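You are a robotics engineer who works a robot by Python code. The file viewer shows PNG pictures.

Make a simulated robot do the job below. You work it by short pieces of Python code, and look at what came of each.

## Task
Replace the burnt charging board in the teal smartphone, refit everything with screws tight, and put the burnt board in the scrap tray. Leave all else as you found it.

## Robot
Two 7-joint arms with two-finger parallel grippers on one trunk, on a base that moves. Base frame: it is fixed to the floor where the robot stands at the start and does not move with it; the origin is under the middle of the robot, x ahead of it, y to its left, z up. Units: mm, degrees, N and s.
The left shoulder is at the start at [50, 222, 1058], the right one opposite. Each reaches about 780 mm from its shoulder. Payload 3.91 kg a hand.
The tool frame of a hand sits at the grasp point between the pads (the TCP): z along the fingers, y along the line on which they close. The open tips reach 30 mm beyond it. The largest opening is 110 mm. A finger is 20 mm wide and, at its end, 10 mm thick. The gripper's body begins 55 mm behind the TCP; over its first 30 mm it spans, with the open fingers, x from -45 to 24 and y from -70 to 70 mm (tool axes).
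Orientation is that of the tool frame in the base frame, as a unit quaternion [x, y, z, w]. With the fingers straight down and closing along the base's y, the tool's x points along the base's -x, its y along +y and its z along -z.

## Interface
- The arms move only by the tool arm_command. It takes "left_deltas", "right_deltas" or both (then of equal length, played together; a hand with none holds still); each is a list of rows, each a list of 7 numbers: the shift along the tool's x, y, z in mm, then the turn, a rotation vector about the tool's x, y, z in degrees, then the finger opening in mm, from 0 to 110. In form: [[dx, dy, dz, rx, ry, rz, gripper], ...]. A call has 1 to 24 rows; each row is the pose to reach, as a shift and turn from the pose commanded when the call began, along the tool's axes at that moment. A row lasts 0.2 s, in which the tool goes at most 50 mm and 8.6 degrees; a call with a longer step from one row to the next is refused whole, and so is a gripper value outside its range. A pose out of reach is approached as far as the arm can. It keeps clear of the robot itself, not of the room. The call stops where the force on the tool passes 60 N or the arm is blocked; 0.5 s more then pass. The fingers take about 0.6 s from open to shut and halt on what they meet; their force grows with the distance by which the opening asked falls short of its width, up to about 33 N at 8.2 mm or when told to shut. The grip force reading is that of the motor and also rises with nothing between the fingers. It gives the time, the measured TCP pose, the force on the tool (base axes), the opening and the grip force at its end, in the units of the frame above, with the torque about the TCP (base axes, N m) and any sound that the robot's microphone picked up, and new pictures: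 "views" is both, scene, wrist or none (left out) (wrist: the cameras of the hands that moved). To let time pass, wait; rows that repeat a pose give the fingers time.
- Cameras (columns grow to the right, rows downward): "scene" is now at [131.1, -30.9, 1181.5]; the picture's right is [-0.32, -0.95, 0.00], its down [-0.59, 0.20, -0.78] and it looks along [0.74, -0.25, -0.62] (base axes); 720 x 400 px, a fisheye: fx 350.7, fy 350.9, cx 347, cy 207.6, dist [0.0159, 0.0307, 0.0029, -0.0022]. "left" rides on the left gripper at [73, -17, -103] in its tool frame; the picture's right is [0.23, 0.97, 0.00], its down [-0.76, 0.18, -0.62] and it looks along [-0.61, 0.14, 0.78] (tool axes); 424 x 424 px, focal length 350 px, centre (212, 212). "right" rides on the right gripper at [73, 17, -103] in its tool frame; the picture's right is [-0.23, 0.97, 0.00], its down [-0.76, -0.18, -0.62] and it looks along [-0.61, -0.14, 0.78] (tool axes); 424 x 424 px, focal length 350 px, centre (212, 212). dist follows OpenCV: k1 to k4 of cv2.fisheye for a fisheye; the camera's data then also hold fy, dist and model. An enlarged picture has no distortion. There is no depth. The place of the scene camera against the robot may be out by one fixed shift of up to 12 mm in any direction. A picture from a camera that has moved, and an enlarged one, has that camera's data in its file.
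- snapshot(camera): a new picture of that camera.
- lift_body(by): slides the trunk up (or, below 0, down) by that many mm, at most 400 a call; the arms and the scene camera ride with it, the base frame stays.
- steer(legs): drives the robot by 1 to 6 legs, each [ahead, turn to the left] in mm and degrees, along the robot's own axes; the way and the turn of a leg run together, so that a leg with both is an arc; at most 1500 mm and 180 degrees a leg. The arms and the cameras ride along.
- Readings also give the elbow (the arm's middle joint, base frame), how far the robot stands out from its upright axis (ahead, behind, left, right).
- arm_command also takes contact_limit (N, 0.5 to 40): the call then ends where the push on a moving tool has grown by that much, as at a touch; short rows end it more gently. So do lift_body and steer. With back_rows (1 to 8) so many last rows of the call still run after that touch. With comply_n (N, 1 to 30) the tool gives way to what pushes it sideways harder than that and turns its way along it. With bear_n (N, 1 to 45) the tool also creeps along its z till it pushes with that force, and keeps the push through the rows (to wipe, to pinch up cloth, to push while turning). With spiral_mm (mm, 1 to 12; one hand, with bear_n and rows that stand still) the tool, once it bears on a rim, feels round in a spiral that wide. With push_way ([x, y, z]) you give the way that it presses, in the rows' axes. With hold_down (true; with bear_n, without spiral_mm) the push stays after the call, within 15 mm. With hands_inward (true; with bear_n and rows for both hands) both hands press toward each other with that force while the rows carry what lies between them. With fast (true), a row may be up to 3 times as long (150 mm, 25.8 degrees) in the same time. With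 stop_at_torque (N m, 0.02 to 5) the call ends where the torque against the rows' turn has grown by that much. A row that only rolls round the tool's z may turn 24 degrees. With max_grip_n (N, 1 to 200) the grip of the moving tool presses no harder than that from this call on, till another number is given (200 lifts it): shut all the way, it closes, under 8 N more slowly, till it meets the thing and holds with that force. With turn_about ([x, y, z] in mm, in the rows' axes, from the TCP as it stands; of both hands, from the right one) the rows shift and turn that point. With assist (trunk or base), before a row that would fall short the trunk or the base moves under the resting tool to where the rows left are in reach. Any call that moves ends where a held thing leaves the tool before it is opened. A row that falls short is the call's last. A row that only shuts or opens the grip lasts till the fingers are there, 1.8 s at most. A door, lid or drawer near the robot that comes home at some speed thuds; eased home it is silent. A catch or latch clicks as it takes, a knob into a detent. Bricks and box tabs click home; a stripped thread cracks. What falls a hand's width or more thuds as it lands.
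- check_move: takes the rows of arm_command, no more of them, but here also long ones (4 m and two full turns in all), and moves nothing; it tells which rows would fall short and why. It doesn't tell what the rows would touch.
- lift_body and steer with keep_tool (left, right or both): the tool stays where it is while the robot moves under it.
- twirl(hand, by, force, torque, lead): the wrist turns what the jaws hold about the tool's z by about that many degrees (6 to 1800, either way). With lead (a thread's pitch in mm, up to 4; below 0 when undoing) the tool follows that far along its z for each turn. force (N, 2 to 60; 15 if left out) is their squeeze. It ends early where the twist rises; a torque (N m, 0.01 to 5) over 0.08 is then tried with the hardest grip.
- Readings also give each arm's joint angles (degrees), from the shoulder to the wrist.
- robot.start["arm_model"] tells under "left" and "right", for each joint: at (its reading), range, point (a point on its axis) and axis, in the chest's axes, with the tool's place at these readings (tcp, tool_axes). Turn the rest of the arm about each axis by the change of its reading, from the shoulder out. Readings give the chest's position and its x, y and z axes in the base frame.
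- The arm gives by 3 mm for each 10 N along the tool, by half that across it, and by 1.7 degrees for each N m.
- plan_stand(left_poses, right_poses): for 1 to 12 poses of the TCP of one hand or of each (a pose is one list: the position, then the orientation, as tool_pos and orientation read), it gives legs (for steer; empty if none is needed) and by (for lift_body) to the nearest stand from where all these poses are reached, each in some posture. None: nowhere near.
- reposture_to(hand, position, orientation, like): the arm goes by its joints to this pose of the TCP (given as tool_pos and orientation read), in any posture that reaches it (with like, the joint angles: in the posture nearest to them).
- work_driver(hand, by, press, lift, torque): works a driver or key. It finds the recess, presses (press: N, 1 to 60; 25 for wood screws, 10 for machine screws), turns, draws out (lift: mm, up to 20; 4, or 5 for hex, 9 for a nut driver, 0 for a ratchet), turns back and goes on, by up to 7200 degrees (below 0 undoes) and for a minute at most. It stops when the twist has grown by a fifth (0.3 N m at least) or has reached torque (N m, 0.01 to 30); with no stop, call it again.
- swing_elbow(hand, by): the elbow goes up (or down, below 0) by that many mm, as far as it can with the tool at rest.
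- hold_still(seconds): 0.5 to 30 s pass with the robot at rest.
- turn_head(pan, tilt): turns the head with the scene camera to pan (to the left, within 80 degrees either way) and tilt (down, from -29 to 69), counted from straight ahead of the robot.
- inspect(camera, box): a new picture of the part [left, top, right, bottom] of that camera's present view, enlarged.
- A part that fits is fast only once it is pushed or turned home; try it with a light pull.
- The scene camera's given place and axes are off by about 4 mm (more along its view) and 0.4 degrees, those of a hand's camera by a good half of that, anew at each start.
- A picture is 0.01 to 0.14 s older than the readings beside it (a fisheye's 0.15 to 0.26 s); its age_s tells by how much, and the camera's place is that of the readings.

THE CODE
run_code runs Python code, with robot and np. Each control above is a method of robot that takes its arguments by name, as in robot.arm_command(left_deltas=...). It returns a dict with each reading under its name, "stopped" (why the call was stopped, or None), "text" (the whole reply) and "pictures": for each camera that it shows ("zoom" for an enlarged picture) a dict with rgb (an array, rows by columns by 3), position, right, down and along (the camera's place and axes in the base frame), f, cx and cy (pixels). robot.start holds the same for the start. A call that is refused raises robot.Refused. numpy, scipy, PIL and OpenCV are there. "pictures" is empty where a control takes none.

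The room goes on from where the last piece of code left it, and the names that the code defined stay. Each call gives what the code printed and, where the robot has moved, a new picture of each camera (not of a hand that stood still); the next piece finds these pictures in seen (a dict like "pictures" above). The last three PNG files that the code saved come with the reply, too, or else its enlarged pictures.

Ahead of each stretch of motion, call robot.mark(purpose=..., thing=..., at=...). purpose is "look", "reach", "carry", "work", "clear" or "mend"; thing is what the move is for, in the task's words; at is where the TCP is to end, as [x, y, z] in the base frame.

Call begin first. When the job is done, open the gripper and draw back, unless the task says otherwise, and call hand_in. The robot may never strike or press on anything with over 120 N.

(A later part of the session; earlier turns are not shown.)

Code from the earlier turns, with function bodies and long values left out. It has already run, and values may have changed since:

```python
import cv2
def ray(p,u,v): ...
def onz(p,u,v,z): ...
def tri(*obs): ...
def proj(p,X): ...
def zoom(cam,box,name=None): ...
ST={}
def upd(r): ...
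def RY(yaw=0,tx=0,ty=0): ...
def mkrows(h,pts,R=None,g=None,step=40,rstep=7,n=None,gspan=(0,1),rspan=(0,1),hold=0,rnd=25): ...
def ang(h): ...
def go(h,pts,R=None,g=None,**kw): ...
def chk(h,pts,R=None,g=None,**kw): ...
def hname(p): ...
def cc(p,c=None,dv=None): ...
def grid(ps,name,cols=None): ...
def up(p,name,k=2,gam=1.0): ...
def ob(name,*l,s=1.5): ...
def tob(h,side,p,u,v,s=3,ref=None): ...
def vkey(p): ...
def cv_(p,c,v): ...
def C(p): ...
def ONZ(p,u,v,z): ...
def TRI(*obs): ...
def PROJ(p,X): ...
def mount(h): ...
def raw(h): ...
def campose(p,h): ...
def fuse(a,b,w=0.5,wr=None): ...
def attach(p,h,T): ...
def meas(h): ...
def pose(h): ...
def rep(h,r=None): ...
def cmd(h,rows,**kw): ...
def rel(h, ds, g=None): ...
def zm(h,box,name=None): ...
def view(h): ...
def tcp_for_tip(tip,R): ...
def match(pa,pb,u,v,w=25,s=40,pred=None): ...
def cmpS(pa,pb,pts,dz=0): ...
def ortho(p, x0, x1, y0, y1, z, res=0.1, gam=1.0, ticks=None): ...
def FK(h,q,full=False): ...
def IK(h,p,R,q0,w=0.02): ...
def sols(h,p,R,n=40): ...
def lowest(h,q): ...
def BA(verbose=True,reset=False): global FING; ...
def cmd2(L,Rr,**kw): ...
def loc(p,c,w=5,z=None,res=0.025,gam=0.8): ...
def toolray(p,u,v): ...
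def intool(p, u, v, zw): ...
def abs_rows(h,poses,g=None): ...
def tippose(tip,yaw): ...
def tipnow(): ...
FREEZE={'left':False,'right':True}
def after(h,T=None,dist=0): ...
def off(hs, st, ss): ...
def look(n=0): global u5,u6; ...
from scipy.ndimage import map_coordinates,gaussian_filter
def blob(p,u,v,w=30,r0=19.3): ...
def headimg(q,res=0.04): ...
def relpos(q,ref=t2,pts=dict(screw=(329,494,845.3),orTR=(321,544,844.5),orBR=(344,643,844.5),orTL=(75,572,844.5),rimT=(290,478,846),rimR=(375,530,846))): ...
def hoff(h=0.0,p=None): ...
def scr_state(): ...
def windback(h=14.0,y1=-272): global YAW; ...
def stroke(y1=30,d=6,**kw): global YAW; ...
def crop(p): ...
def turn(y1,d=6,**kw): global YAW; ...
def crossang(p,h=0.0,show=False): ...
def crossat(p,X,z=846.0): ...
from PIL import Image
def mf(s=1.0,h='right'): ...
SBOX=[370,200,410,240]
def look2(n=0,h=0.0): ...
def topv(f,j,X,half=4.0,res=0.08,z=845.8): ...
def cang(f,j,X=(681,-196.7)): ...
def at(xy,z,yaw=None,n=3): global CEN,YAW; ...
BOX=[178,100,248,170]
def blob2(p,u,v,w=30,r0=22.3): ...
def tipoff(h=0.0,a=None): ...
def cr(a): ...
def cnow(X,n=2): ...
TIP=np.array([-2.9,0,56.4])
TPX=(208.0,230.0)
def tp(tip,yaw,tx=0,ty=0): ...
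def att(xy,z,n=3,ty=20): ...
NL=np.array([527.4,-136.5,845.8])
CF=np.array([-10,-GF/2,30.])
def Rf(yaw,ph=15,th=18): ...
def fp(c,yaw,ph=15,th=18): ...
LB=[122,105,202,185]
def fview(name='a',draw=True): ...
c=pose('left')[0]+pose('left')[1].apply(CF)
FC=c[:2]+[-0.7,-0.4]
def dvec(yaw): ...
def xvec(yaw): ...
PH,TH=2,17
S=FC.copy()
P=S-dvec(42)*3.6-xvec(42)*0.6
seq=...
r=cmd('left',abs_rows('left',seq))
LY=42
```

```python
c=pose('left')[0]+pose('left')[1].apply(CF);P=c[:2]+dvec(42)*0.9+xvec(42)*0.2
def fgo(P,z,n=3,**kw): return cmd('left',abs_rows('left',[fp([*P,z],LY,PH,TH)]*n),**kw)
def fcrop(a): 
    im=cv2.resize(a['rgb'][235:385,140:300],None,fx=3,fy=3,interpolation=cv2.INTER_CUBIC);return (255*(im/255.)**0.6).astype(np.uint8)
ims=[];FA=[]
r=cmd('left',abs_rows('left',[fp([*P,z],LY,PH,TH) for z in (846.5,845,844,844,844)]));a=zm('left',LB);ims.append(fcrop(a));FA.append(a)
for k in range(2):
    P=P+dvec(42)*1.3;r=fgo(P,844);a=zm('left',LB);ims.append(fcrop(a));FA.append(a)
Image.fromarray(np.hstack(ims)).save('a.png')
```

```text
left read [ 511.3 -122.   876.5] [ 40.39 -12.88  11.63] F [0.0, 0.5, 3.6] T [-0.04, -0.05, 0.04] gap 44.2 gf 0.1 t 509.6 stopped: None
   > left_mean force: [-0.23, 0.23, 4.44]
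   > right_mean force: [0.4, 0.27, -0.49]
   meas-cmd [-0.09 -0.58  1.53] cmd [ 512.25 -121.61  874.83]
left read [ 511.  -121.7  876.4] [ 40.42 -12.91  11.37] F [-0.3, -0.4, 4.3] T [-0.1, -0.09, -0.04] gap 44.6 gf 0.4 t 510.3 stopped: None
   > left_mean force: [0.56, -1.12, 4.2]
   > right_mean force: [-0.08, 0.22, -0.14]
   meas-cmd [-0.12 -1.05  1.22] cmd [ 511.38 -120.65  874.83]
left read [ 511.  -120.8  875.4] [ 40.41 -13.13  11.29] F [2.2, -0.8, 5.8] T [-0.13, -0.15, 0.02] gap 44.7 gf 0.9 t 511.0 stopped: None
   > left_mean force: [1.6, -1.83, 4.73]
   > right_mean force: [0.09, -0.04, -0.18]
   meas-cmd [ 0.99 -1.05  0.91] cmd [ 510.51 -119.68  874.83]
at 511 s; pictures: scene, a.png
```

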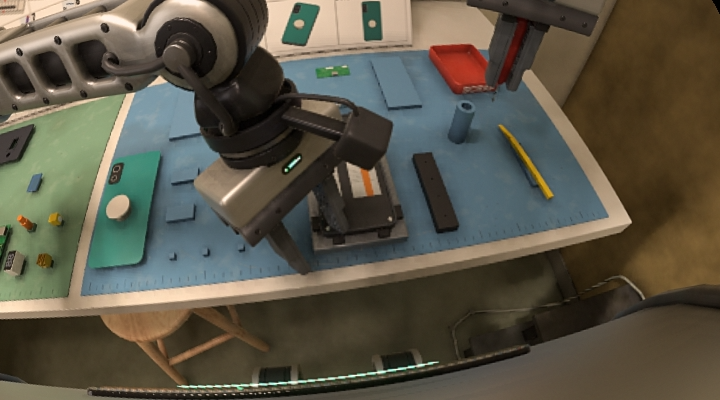

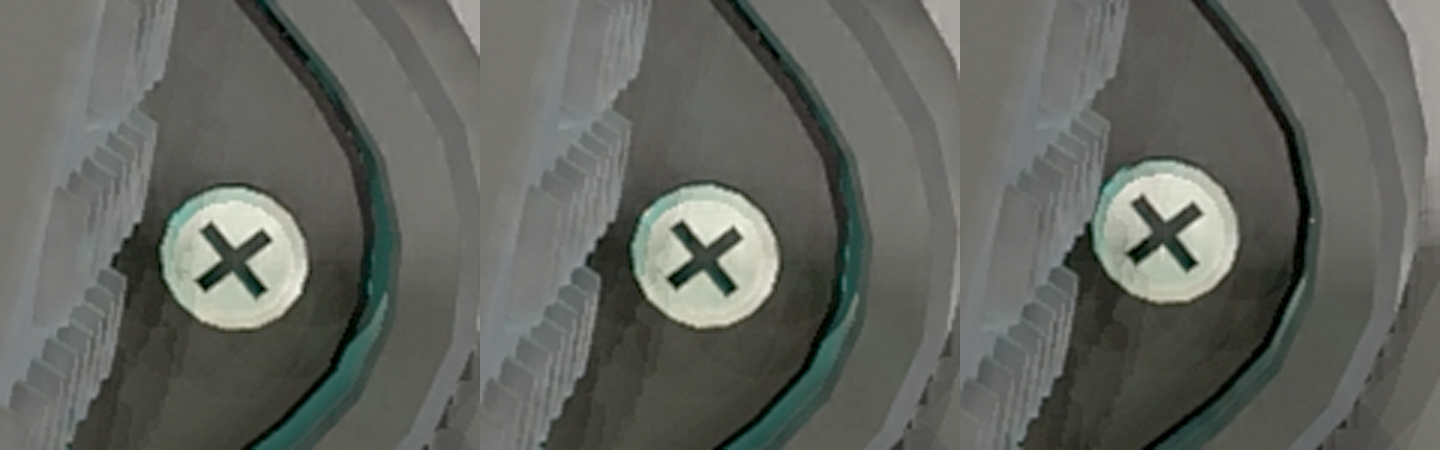

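```python
ims=[fcrop(FA[-1])]
for k in range(2):
    P=P+dvec(42)*1.8;r=fgo(P,844.6);a=zm('left',LB);ims.append(fcrop(a));FA.append(a);print(r.get('heard'))
Image.fromarray(np.hstack(ims)).save('a.png')
```

```text
left read [ 511.6 -119.   876.5] [ 40.55 -12.95  11.09] F [3.1, -3.2, 2.6] T [-0.13, -0.09, 0.05] gap 44.7 gf 2.0 t 511.7 stopped: None
   > left_mean force: [2.94, -3.06, 2.83]
   > right_mean force: [-0.06, -0.11, -0.18]
   meas-cmd [ 2.22 -1.4   0.95] cmd [ 509.3  -118.34  875.43]
None
left read [ 510.7 -120.   875.5] [ 40.51 -13.41  11.05] F [5.3, -5.1, 1.1] T [-0.18, -0.21, 0.03] gap 45.2 gf 3.6 t 512.4 stopped: None
   > left_mean force: [5.26, -5.5, 1.61]
   > right_mean force: [0.12, 0.18, -0.55]
   meas-cmd [ 2.49 -2.21  0.44] cmd [ 508.1  -117.    875.43]
None
at 512 s; pictures: scene, a.png
```

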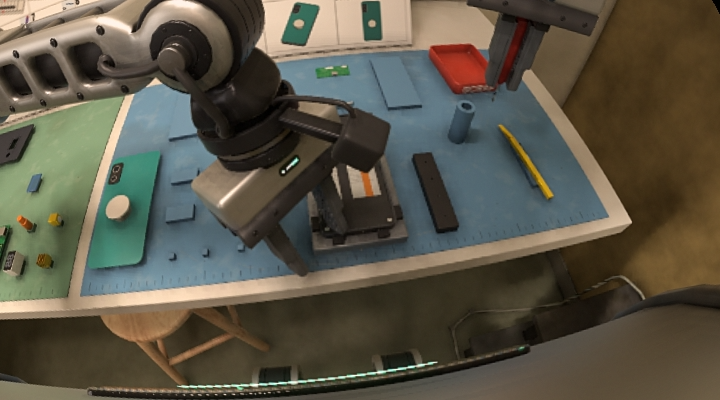

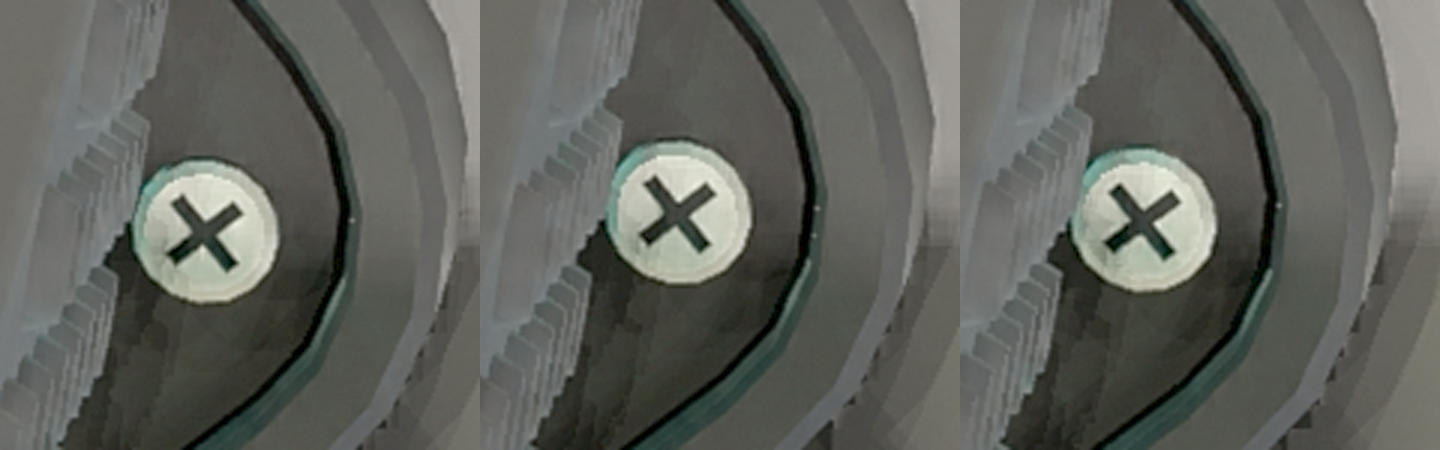

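```python
ims=[fcrop(FA[-1])]
for k in range(3):
    P=P-xvec(42)*1.5;r=fgo(P,844.6);a=zm('left',LB);ims.append(fcrop(a));FA.append(a);print(r.get('heard'))
Image.fromarray(np.vstack([np.hstack(ims[:2]),np.hstack(ims[2:])])).save('a.png')
```

```text
left read [ 510.  -118.2  876.3] [ 40.7  -13.36  10.82] F [5.4, -5.2, 1.7] T [-0.19, -0.2, 0.03] gap 45.2 gf 3.9 t 513.1 stopped: None
   > left_mean force: [6.06, -5.68, 0.95]
   > right_mean force: [0.39, 0.27, -0.73]
   meas-cmd [ 1.87 -2.07  0.41] cmd [ 509.21 -116.    875.43]
None
left read [ 511.8 -118.2  875.5] [ 40.7  -13.25  10.86] F [5.8, -4.8, 1.1] T [-0.19, -0.19, 0.04] gap 45.2 gf 3.4 t 513.8 stopped: None
   > left_mean force: [4.43, -5.04, 1.3]
   > right_mean force: [-0.26, -0.25, 0.04]
   meas-cmd [ 2.12 -2.62 -0.07] cmd [ 510.33 -115.    875.43]
None
left read [ 512.3 -115.6  877.1] [ 40.7  -13.08  11.04] F [1.4, -0.2, 2.3] T [-0.04, -0.08, -0.01] gap 44.5 gf 1.0 t 514.5 stopped: None
   > left_mean force: [1.19, -0.64, 3.55]
   > right_mean force: [0.06, -0.3, -0.71]
   meas-cmd [ 1.07 -0.84  1.65] cmd [ 511.44 -113.99  875.43]
None
at 515 s; pictures: scene, left, a.png
```

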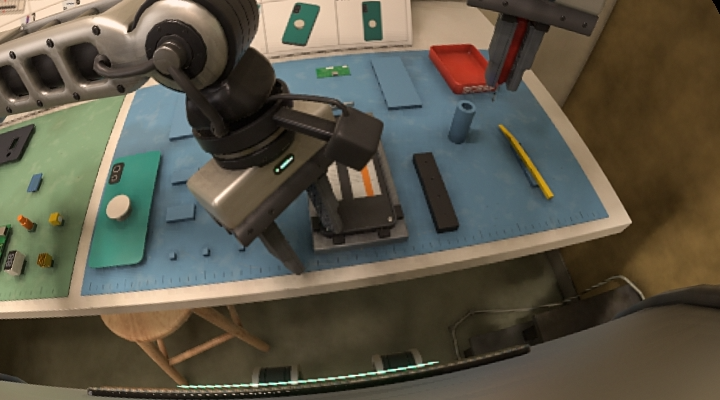

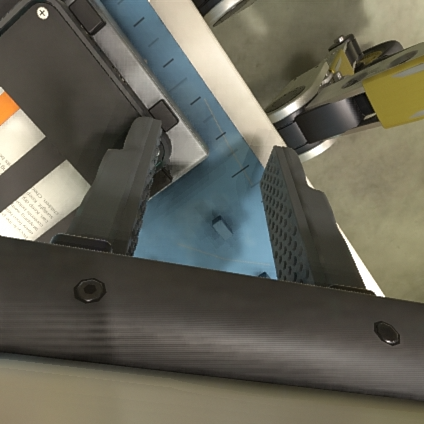

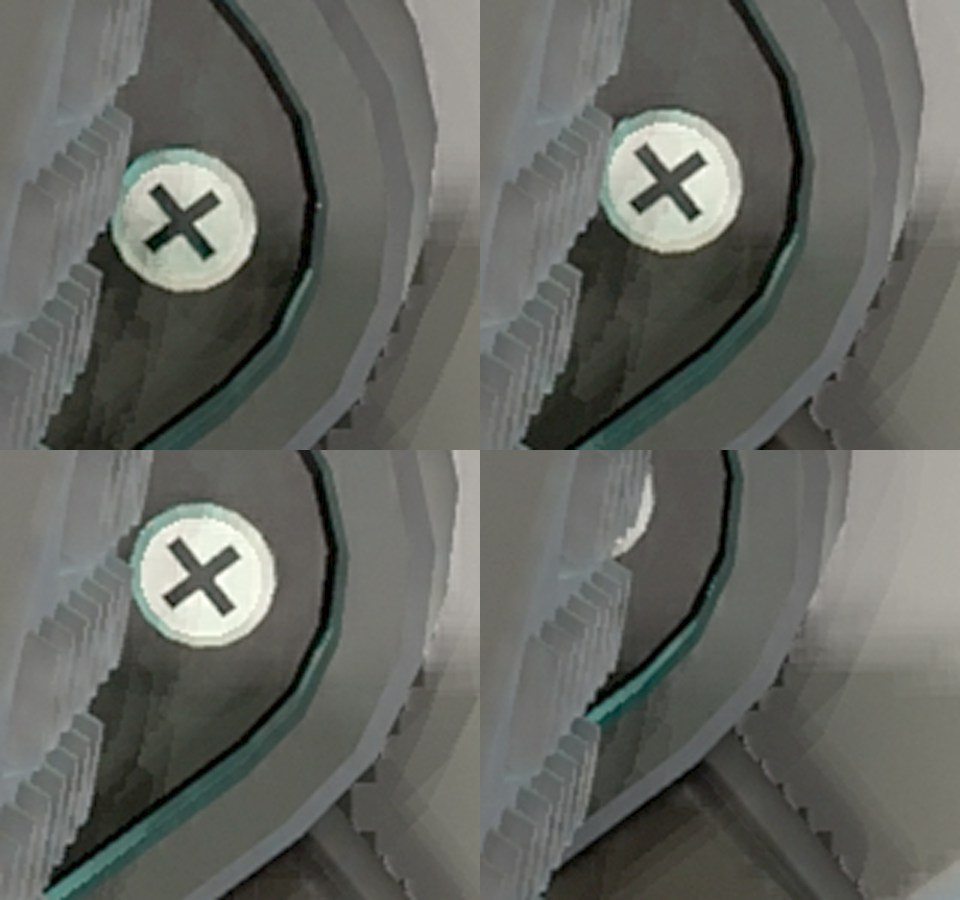

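```python
def fdec(r):
    F=np.array(r['left_mean force']);print('      N %.1f  tang %.1f  z %.1f'%(-F[:2]@dvec(42),F[:2]@xvec(42),F[2]))
P0=P+xvec(42)*4.5-dvec(42)*5.2      # beside the head, just clear of it
r=cmd('left',abs_rows('left',[fp([*P,847],LY,PH,TH),fp([*(P*0.4+P0*0.6),847.5],LY,PH,TH),fp([*(P0-dvec(42)*0.8),847],LY,PH,TH),fp([*(P0-dvec(42)*0.8),844.8],LY,PH,TH)]+[fp([*P0,844.6],LY,PH,TH)]*3));fdec(r)
ims=[fcrop(zm('left',LB))]
P=P0+dvec(42)*5.2;r=cmd('left',abs_rows('left',[fp([*(P0+dvec(42)*d),844.4],LY,PH,TH) for d in (1.5,3,4.3,5.2,5.2,5.2,5.2)]));fdec(r);ims.append(fcrop(zm('left',LB)))
for z in (845.4,846.2):
    r=fgo(P,z,n=4);fdec(r);ims.append(fcrop(zm('left',LB)))
Image.fromarray(np.vstack([np.hstack(ims[:2]),np.hstack(ims[2:])])).save('a.png')
```

```text
left read [ 511.2 -122.4  876.3] [ 40.52 -13.03  11.31] F [0.0, -1.6, 3.6] T [-0.1, -0.09, -0.01] gap 44.5 gf 0.8 t 516.0 stopped: None
   > left_mean force: [0.24, -0.86, 4.0]
   > right_mean force: [-0.49, -0.1, -0.3]
   meas-cmd [-0.22 -0.83  0.45] cmd [ 511.58 -120.87  875.43]
      N 0.8  tang 0.4  z 4.0
left read [ 510.3 -120.4  876.1] [ 40.81 -13.36  10.8 ] F [4.8, -4.6, 4.7] T [-0.2, -0.22, 0.03] gap 44.9 gf 3.6 t 517.5 stopped: None
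   > left_mean force: [5.33, -4.11, 3.81]
   > right_mean force: [0.04, 0.08, -0.21]
   meas-cmd [ 2.39 -2.6   0.41] cmd [ 508.1  -117.    875.23]
      N 6.6  tang -1.2  z 3.8
left read [ 510.5 -120.3  876.3] [ 40.81 -13.36  10.8 ] F [4.8, -5.1, 1.4] T [-0.17, -0.15, 0.01] gap 44.9 gf 3.8 t 518.4 stopped: None
   > left_mean force: [4.78, -4.85, 1.61]
   > right_mean force: [0.2, -0.02, -0.42]
   meas-cmd [ 2.73 -2.71  0.23] cmd [ 508.1  -117.    876.23]
      N 6.8  tang -0.3  z 1.6
left read [ 510.9 -120.5  877. ] [ 40.8  -13.19  10.99] F [5.5, -5.8, -0.8] T [-0.17, -0.19, 0.0] gap 44.9 gf 3.1 t 519.3 stopped: None
   > left_mean force: [5.06, -5.27, 0.01]
   > right_mean force: [0.17, 0.37, -0.36]
   meas-cmd [ 2.96 -2.74 -0.07] cmd [ 508.1  -117.    877.03]
      N 7.3  tang -0.2  z 0.0
at 519 s; pictures: scene, left, a.png
```

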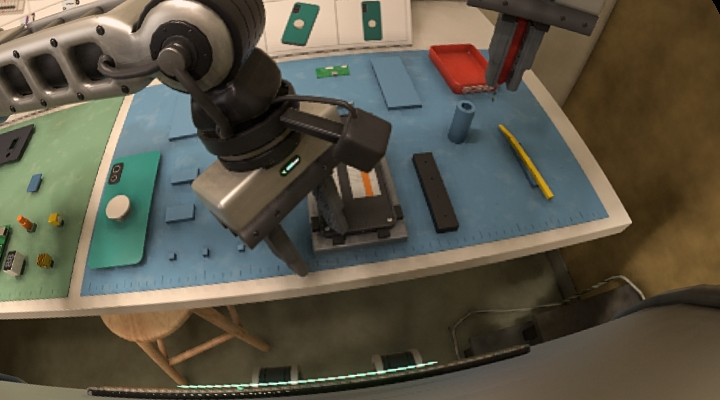

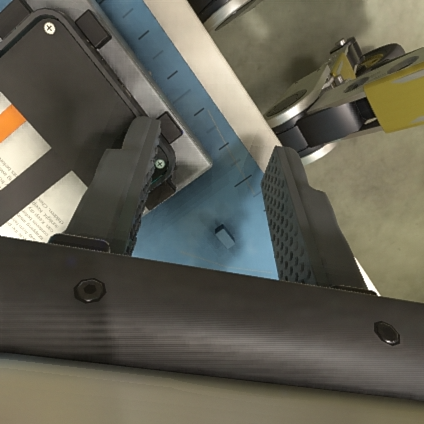

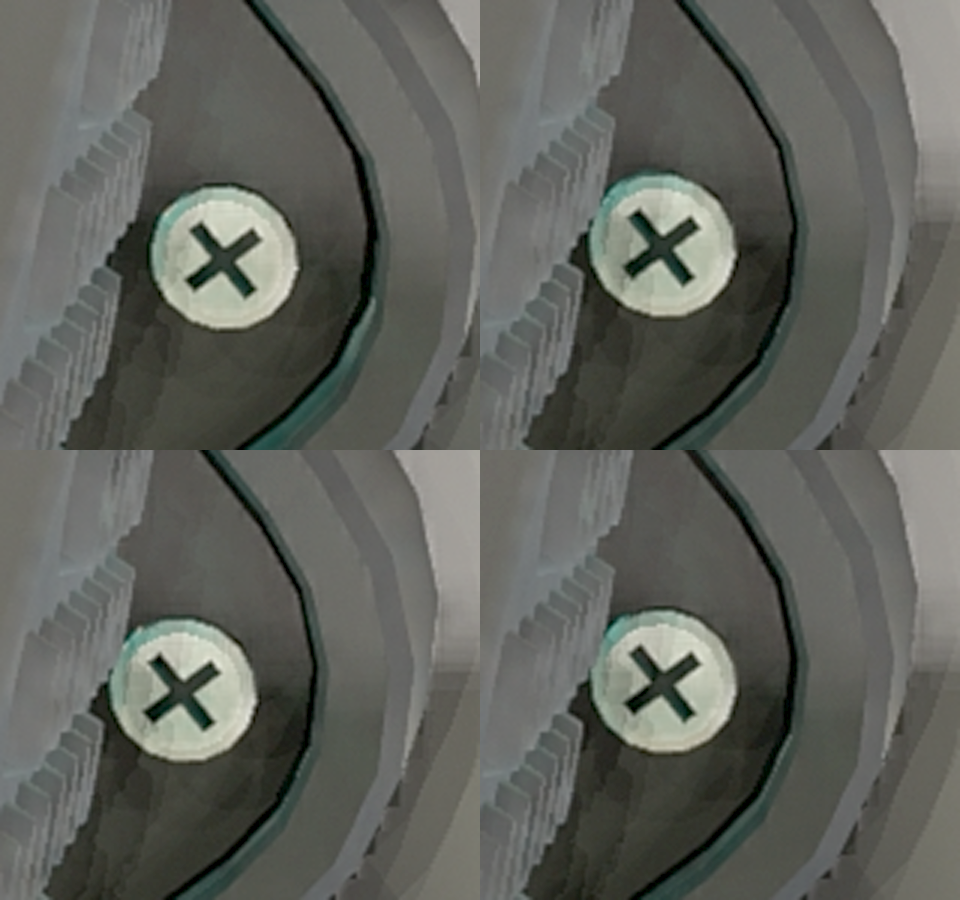

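```python
ims=[]
for dx,z in ((-1.2,846.2),(-1.0,846.2),(2.0,846.2),(0,847.0)):
    P=P+xvec(42)*dx;r=fgo(P,z,n=3);fdec(r);ims.append(fcrop(zm('left',LB)))
    if r['left_mean force'][0]<2: break
while len(ims)<4: ims.append(ims[0]*0)
Image.fromarray(np.vstack([np.hstack(ims[:2]),np.hstack(ims[2:])])).save('a.png')
```

```text
left read [ 510.6 -120.5  876.4] [ 40.8  -13.19  10.99] F [6.1, -5.8, -0.4] T [-0.17, -0.19, 0.05] gap 45.1 gf 4.3 t 520.0 stopped: None
   > left_mean force: [6.34, -6.29, 0.01]
   > right_mean force: [0.06, 0.3, -0.35]
   meas-cmd [ 2.08 -3.65 -0.8 ] cmd [ 508.99 -116.2   877.03]
      N 8.9  tang -0.5  z 0.0
left read [ 508.8 -116.6  876.9] [ 40.51 -12.96  11.46] F [-1.0, -0.5, 1.8] T [-0.07, -0.01, 0.0] gap 44.4 gf 0.1 t 520.7 stopped: None
   > left_mean force: [-0.12, 0.07, 2.09]
   > right_mean force: [-0.04, -0.1, -0.5]
   meas-cmd [-0.96 -0.56 -0.42] cmd [ 509.74 -115.53  877.03]
      N -0.1  tang 0.0  z 2.1
at 521 s; pictures: scene, left, a.png
```

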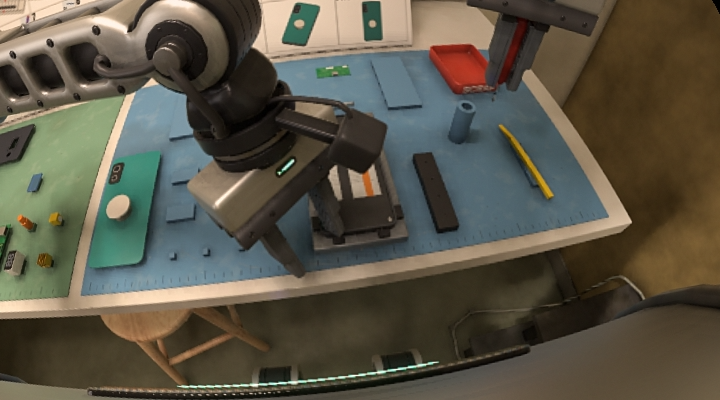

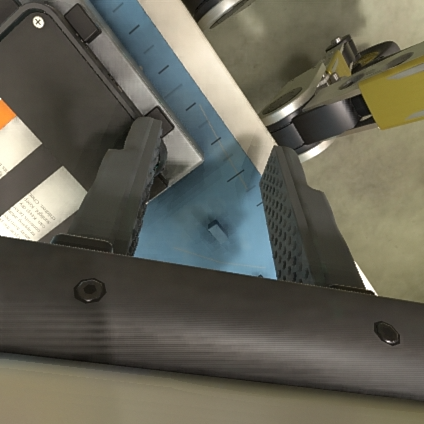

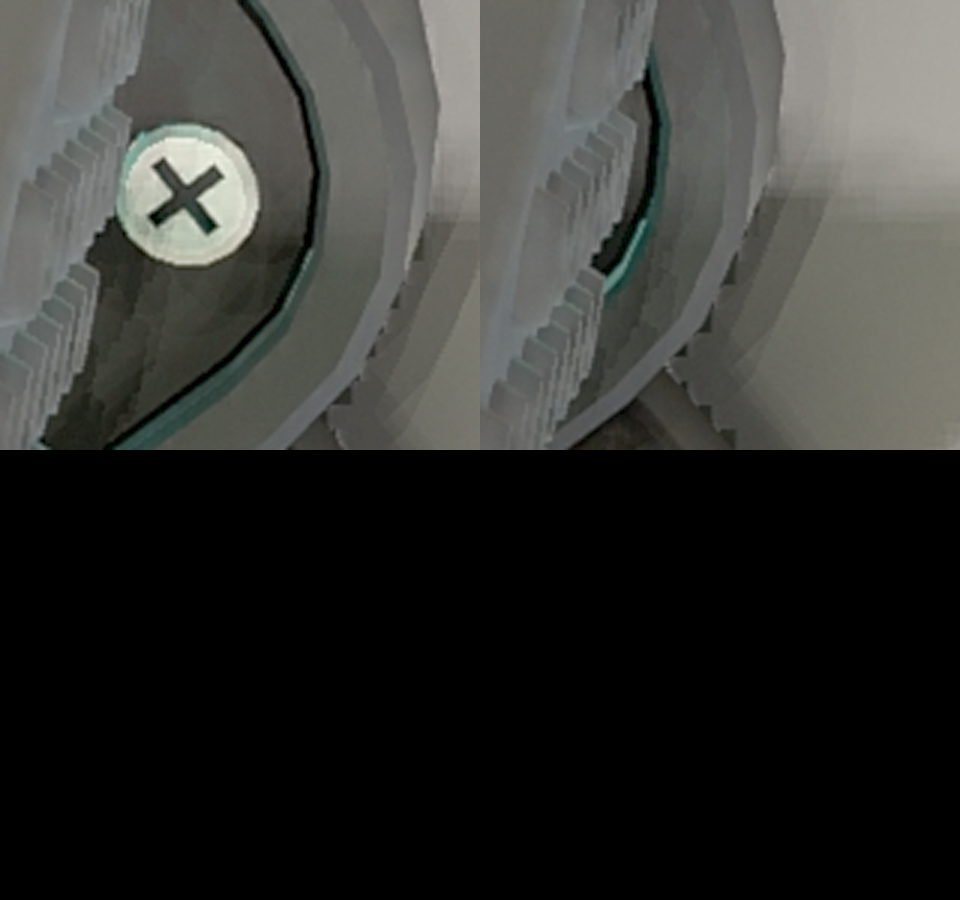

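```python
robot.mark(purpose='clear',thing='screw',at=[520,20,935])
FREEZE['left']=False
p0=pose('left')[0]
r=go('left',[p0+[0,0,22],[520,20,935]],RY(10),44,rspan=(0.15,1))
YAW=-45
p1,R1=tp([527.8-1.4,-199.9,849.5],YAW,0,28)
robot.mark(purpose='reach',thing='screw',at=list(map(float,p1)))
pts=[p1+[8,-12,35],p1]
chk('right',pts,R1,rspan=(0,0.85))
r=go('right',pts,R1,rspan=(0,0.85),hold=2,step=30)
a=zm('right',BOX);b=zm('scene',SBOX)
grid([cv2.resize(a['rgb'],(720,720),interpolation=cv2.INTER_CUBIC),b['rgb']],'a')
scr_state()
```

```text
left read [520.1  20.5 932.7] [ 9.98  0.01 -0.11] F [0.3, -0.2, 0.2] T [0.0, -0.01, -0.04] gap 44.4 gf 0.0 t 523.0 stopped: None
   meas-cmd [ 0.5   0.46 -1.86] est [520.19  20.18 934.27] [ 9.98  0.02 -0.08]
every row is in reach
right read [ 551.4 -195.7  900.3] [-44.96   0.12  28.14] F [0.8, 0.2, -0.7] T [0.01, -0.01, 0.02] gap 11.1 gf 33.4 t 525.2 stopped: None
   > left_mean force: [-0.04, 0.28, -0.03]
   > right_mean force: [-0.01, 0.1, -0.72]
   meas-cmd [0.15 2.25 0.46] est [ 551.12 -197.11  900.41] [-44.98   0.05  28.05]
{'FL': [-0.29, 0.29, 0.98], 'FR': [-0.93, -1.15, 0.32], 'orTR': [-0.45, 0.76, 0.97], 'orTL': [-0.48, 0.55, 0.99], 'NL': [-0.35, 0.19, 1.0], 'NR': [-0.35, 0.19, 0.86]}
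at 525 s; pictures: scene, right, left, a.png
```

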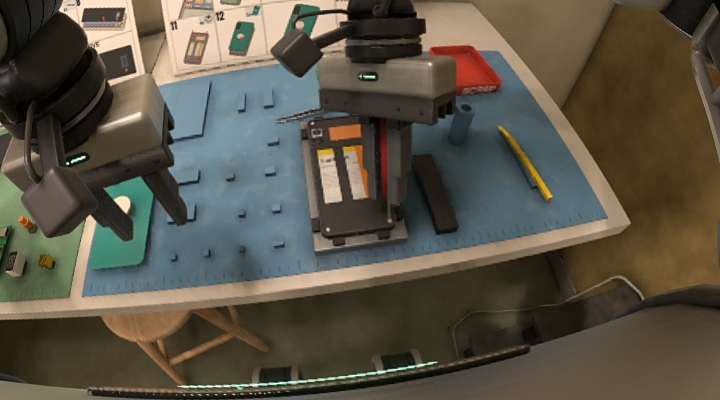

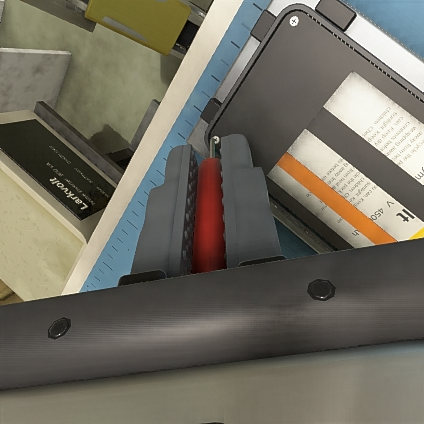

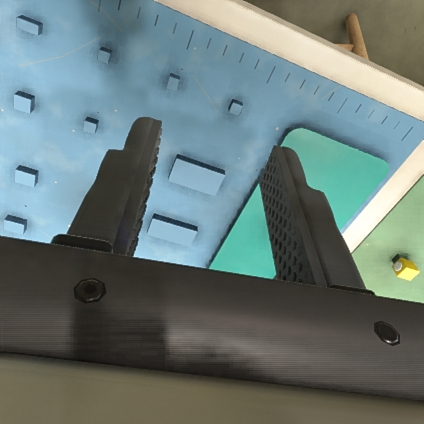

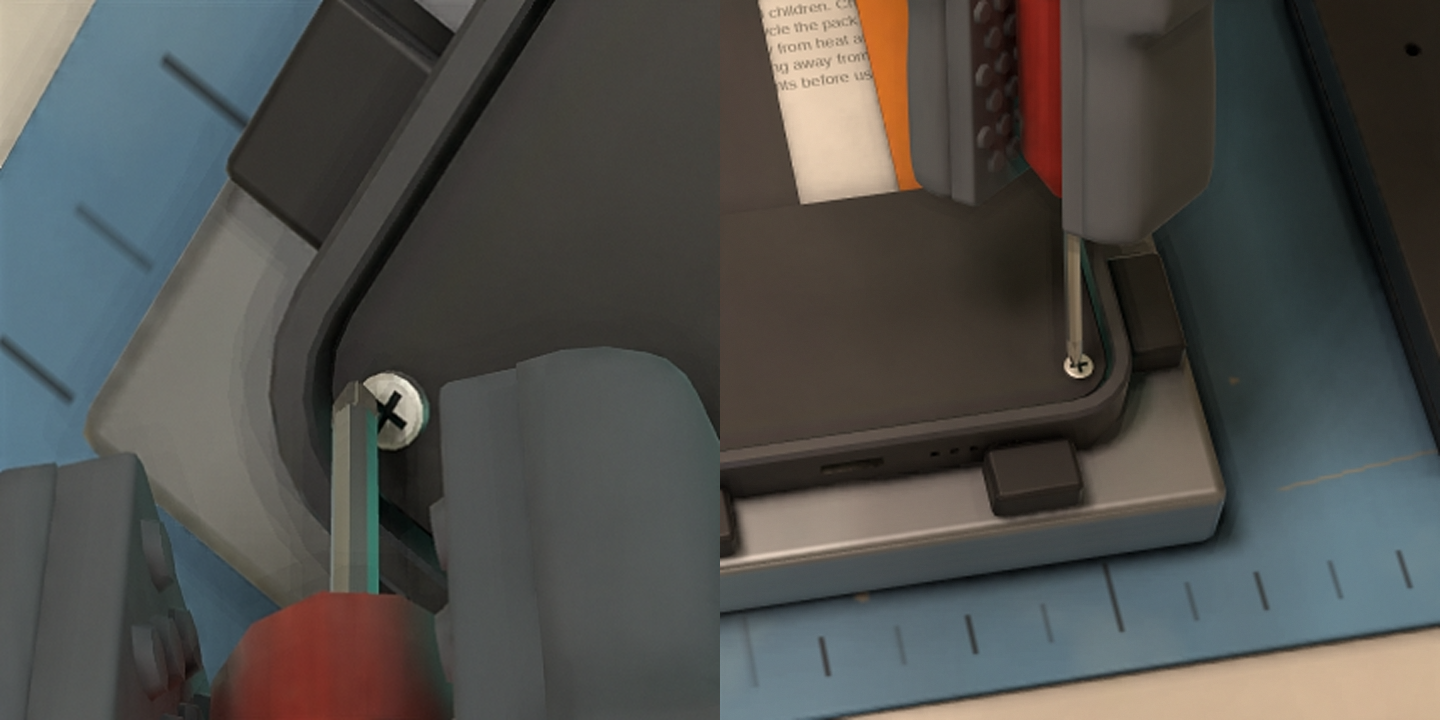

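```python
robot.mark(purpose='work',thing='screw',at=[552,-198,896])
def tipoff(h=0.0,a=None):
    a=zm('right',BOX) if a is None else a
    q=cc(a);g=cv2.cvtColor(a['rgb'],cv2.COLOR_RGB2GRAY).astype(float);g=gaussian_filter(np.minimum(g,170),0.7)
    tz=(a['tcp']+pose('right')[1].apply(TIP))[2];T=onz(q,*TPX,tz);th=np.linspace(0,2*np.pi,60,endpoint=False);c=np.zeros(2)
    def px(X,Y):
        D=np.stack([X,Y,np.full_like(X,tz-h)],-1)-q['position'];w=D@q['along'];return q['cx']+q['f']*(D@q['right'])/w,q['cy']+q['f']*(D@q['down'])/w
    for step,W in((0.15,3),(0.025,0.2)):
        U,V=np.meshgrid(c[0]+np.arange(-W,W+1e-3,step),c[1]+np.arange(-W,W+1e-3,step));U=U.ravel()[:,None];V=V.ravel()[:,None]
        xi,yi=px(T[0]+U+1.65*np.cos(th),T[1]+V+1.65*np.sin(th));xo,yo=px(T[0]+U+2.05*np.cos(th),T[1]+V+2.05*np.sin(th))
        m=~(((abs(xi-TPX[0])<16)&(yi>TPX[1]-6))|((abs(xo-TPX[0])<16)&(yo>TPX[1]-6)))
        d=np.clip(map_coordinates(g,[yi,xi],order=1)-map_coordinates(g,[yo,xo],order=1),-50,90)
        s=(d*m).sum(1)/np.maximum(m.sum(1),30);i=s.argmax();c=np.array([U[i,0],V[i,0]])
    return -c,a
t=tipnow();o,a=tipoff(2.8);print(t,o)
P=t[:2]+[-1.3-o[0],-o[1]];ims=[]
r=att(P,847.0,ty=28);o,a=tipoff();print('   off',o);ims.append(cr(a))
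P=P+[(-1.3-o[0])*0.6,-o[1]*0.7]
r=att(P,844.3,ty=28);o,a=tipoff();print('   off',o);ims.append(cr(a))
for k in range(10):
    P=P+[0.5,-o[1]*0.2]
    r=att(P,844.3,ty=28);o,a=tipoff();print('   off',o);ims.append(cr(a))
    if o[0]>0.8 or r['right_mean force'][0]<-6: break
while len(ims)%6: ims.append(ims[0]*0)
Image.fromarray(np.vstack([np.hstack(ims[i:i+6]) for i in range(0,len(ims),6)])).save('a.png')
```

```text
[ 526.41 -199.1   849.67] [-1.4   0.73]
right read [ 551.5 -197.2  897.8] [-44.96   0.12  28.14] F [0.6, -0.8, 0.8] T [0.01, 0.04, -0.02] gap 11.1 gf 33.1 t 525.9 stopped: None
   > left_mean force: [-0.26, -0.33, -0.19]
   > right_mean force: [0.12, 0.0, 0.14]
   meas-cmd [ 0.6   0.42 -0.01] cmd [ 551.18 -197.78  897.76]
   off [-1.35 -0.5 ]
right read [ 551.6 -197.1  897.5] [-44.96   0.1   28.39] F [0.1, -0.7, 4.9] T [-0.04, 0.16, 0.02] gap 11.1 gf 32.8 t 526.6 stopped: None
   > left_mean force: [-0.08, 0.39, -0.33]
   > right_mean force: [-0.35, -0.52, 4.88]
   meas-cmd [0.52 0.19 2.61] cmd [ 551.21 -197.43  895.06]
   off [-1.42 -0.45]
right read [ 551.7 -197.1  897.5] [-44.96   0.1   28.39] F [0.4, -1.4, 5.0] T [-0.08, 0.16, -0.02] gap 11.1 gf 32.9 t 527.3 stopped: None
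   > left_mean force: [-0.31, 0.07, 0.25]
   > right_mean force: [-0.65, -0.28, 4.99]
   meas-cmd [0.05 0.09 2.61] cmd [ 551.71 -197.34  895.06]
   off [-1.3  -0.32]
right read [ 551.7 -197.1  897.5] [-44.96   0.1   28.39] F [0.0, -0.3, 4.1] T [-0.05, 0.13, 0.0] gap 11.1 gf 33.2 t 528.0 stopped: None
   > left_mean force: [0.59, -0.03, -0.17]
   > right_mean force: [0.11, -1.02, 5.08]
   meas-cmd [-0.45  0.02  2.61] cmd [ 552.21 -197.27  895.06]
   off [-1.3  -0.32]
right read [ 551.7 -198.1  897.3] [-44.98   0.2   28.62] F [-1.2, 0.3, 4.7] T [-0.04, 0.2, -0.06] gap 11.1 gf 33.3 t 528.7 stopped: None
   > left_mean force: [-0.08, 0.34, -0.17]
   > right_mean force: [-1.62, -0.47, 7.28]
   meas-cmd [-0.54 -0.75  2.  ] cmd [ 552.71 -197.21  895.06]
   off [-1.3  -0.32]
right read [ 552.3 -198.   897.5] [-45.09   0.18  28.51] F [-1.0, -0.6, 5.5] T [0.01, 0.23, -0.01] gap 11.1 gf 32.7 t 529.4 stopped: None
   > left_mean force: [0.34, 0.15, 0.08]
   > right_mean force: [-1.85, 0.33, 4.88]
   meas-cmd [-0.32 -0.38  2.35] cmd [ 553.21 -197.14  895.06]
   off [ 0.   -0.35]
right read [ 552.5 -198.   897.5] [-45.09   0.18  28.51] F [-1.6, -1.5, 4.4] T [0.0, 0.2, 0.01] gap 11.1 gf 32.9 t 530.1 stopped: None
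   > left_mean force: [0.55, 0.18, 0.11]
   > right_mean force: [-1.48, -0.28, 5.21]
   meas-cmd [-0.57 -0.42  2.32] cmd [ 553.71 -197.07  895.06]
   off [ 0.18 -0.15]
right read [ 554.7 -197.2  896.6] [-45.09   0.18  28.51] F [-1.3, -0.3, 4.8] T [-0.01, 0.25, -0.01] gap 11.1 gf 33.0 t 530.8 stopped: None
   > left_mean force: [-0.15, 0.08, 0.55]
   > right_mean force: [-1.61, 0.49, 4.82]
   meas-cmd [ 1.07 -0.46  2.02] cmd [ 554.21 -197.04  895.06]
   off [ 1.38 -0.12]
at 531 s; pictures: scene, right, a.png
```

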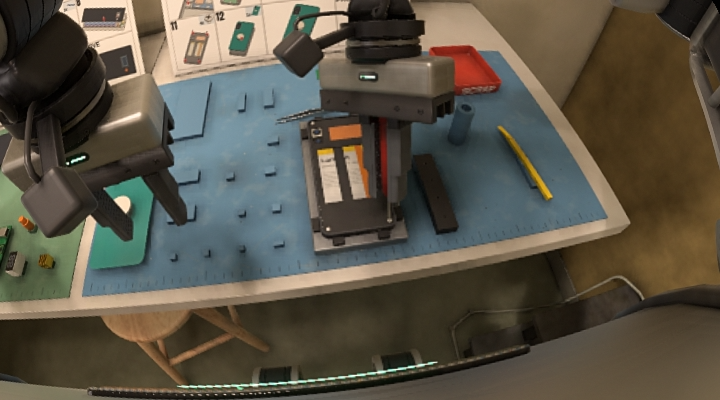

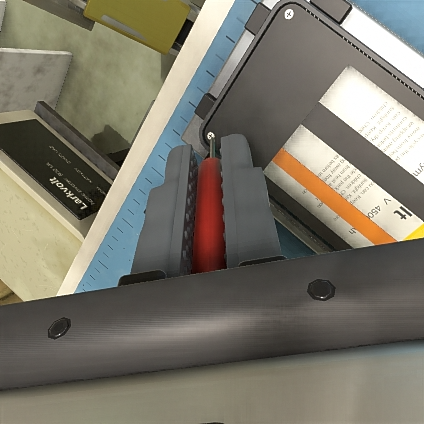

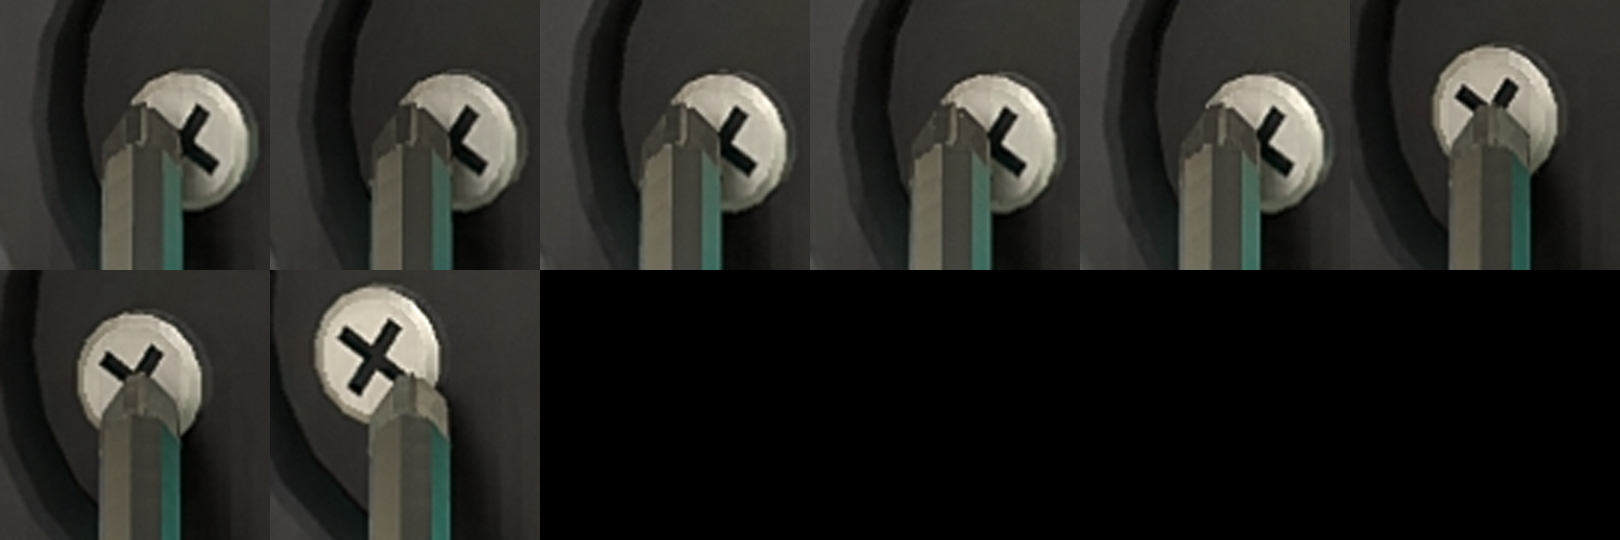

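```python
robot.mark(purpose='clear',thing='screw',at=[527,-198,912])
t=tipnow()
seq=[tp([*t[:2],z],YAW,0,ty) for z,ty in ((847.5,28),(851,25),(853,19),(854,12),(854,5),(854,1),(854,0),(854,0))]
r=cmd('right',abs_rows('right',seq))
c,a=cnow((528.1,-199.3));print(c);up(a,'a',2)
b=zm('scene',[345,100,385,140],'b')
```

```text
right read [ 528.9 -196.   911.5] [-44.92  -0.02   0.26] F [0.3, -0.5, 0.2] T [0.0, 0.01, 0.03] gap 11.1 gf 32.9 t 532.5 stopped: None
   meas-cmd [1.14 0.57 1.06] est [ 527.79 -196.89  910.68] [-44.99  -0.02   0.08]
[2.6  2.59]
at 533 s; pictures: scene, right, a.png, b.png
```

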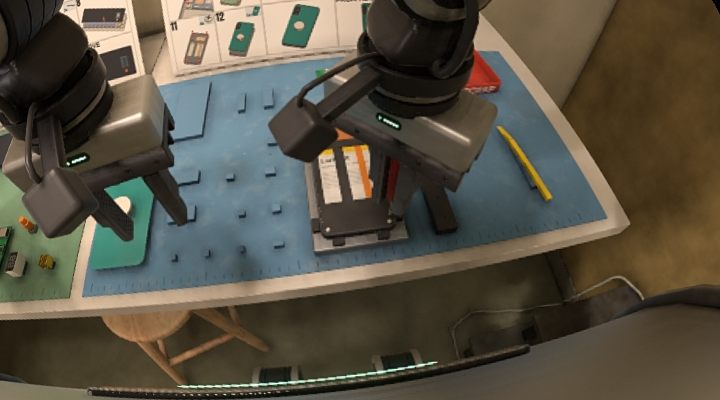

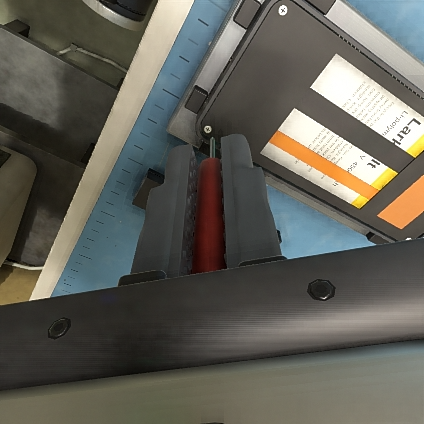

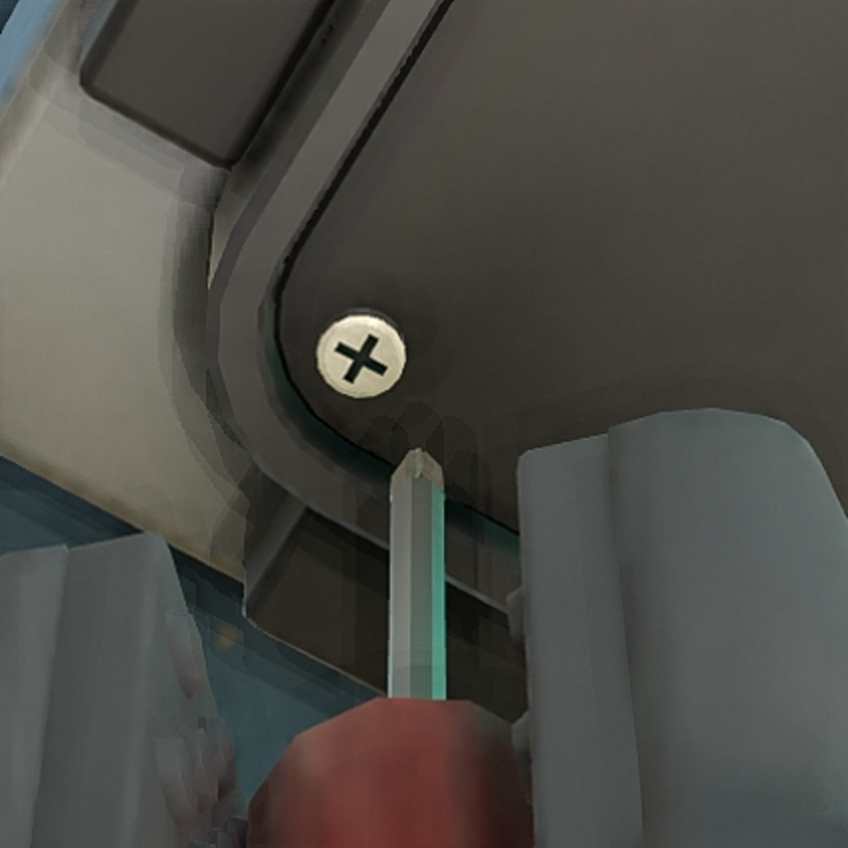

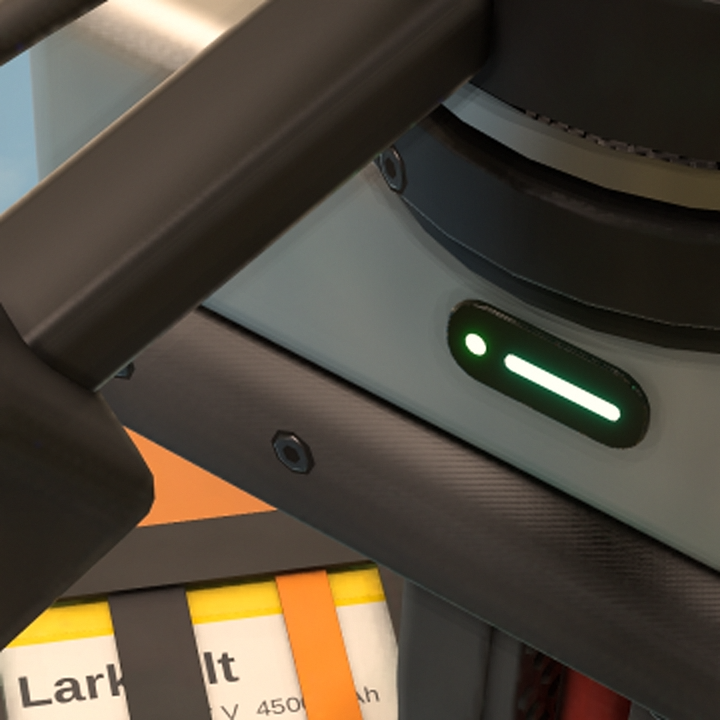

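```python
t=tipnow();o,a=tipoff(7.5);print(t,o);CEN=t[:2]-o
robot.mark(purpose='work',thing='screw',at=[528,-199,885])
def wind(y1,z=853.0):
    global YAW
    s=np.sign(y1-YAW);n=int(np.ceil((abs(y1-YAW)-6)/19))
    seq=[tippose([*CEN,z],y) for y in np.linspace(YAW+s*6,y1,n+1)]
    return seq
seq=wind(-270)+[tippose([*CEN,z],-270) for z in (850,847.3,847.3,847.3)]
rows=abs_rows('right',seq);print(len(rows),robot.check_move(right_deltas=rows)['text'])
```

```text
[ 529.76 -198.96  854.28] [2.65 0.38]
17 right hand would fall short: row 11, 12, 13 (row 11: joint 7 at its end (1 is at the shoulder); short by 0.0 mm and 33.0 degrees; another posture of the arm reaches the last pose; with assist the robot looks for a place from which the rows are in reach)
at 533 s; pictures: scene, 920_zoom.png
```

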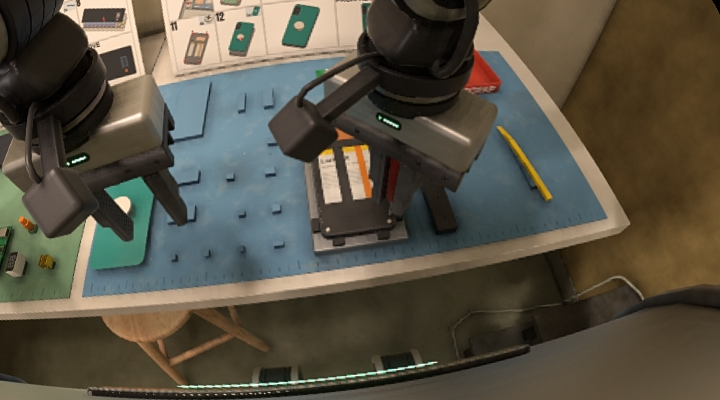

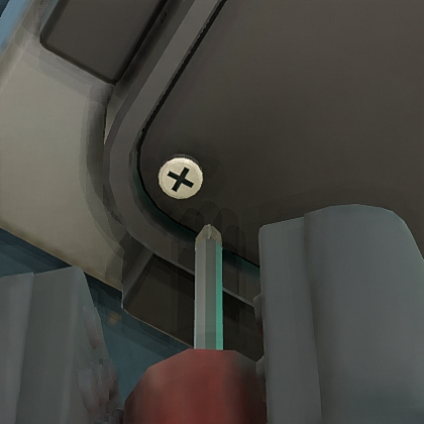

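```python
seq=[tippose([*CEN,854],YAW)]+wind(-225)+[tippose([*CEN,z],-225) for z in (850,847.2,847.2,847.2)]
r=cmd('right',abs_rows('right',seq));YAW=-225;print(ST['right_joint angles'],ST["right joints allow a turn about the tool's z of"])
o,a=tipoff(0.5);print(o);ims=[cr(a)]
for i in range(2):
    if np.hypot(*o)<0.5: break
    r=at(CEN-o*0.85,846.7);o,a=tipoff();print(o);ims.append(cr(a))
Image.fromarray(np.hstack(ims)).save('a.png')
```

```text
right read [ 529.  -202.7  904.8] [135.23   0.15   0.06] F [0.5, -0.3, -0.1] T [-0.02, 0.0, -0.01] gap 11.1 gf 32.7 t 535.8 stopped: None
   > left_mean force: [0.1, 0.43, -0.14]
   > right_mean force: [0.01, -0.01, -0.15]
   meas-cmd [-0.35 -1.66  1.04] cmd [ 529.16 -201.38  903.6 ]
[135.9, 23.0, -123.6, 132.5, -62.3, 55.9, 132.2] [80.0, -310.0]
[-1.52 -0.75]
right read [ 529.3 -201.2  902.9] [135.23   0.15   0.06] F [-0.6, 0.3, 1.2] T [0.0, -0.01, 0.02] gap 11.1 gf 33.0 t 536.5 stopped: None
   > left_mean force: [0.35, 0.4, 0.15]
   > right_mean force: [-0.11, -0.07, 0.49]
   meas-cmd [-0.53 -0.5   0.15] cmd [ 530.46 -200.74  903.1 ]
[-0.6   0.33]
right read [ 531.  -202.1  903.7] [135.23   0.15   0.06] F [-1.5, 0.1, 0.7] T [0.04, 0.01, -0.02] gap 11.1 gf 32.7 t 537.2 stopped: None
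   > left_mean force: [-0.18, -0.08, 0.13]
   > right_mean force: [-0.57, 0.22, 0.44]
   meas-cmd [-0.36 -1.27  0.13] cmd [ 530.97 -201.02  903.1 ]
[0.5  0.18]
at 537 s; pictures: scene, right, a.png
```

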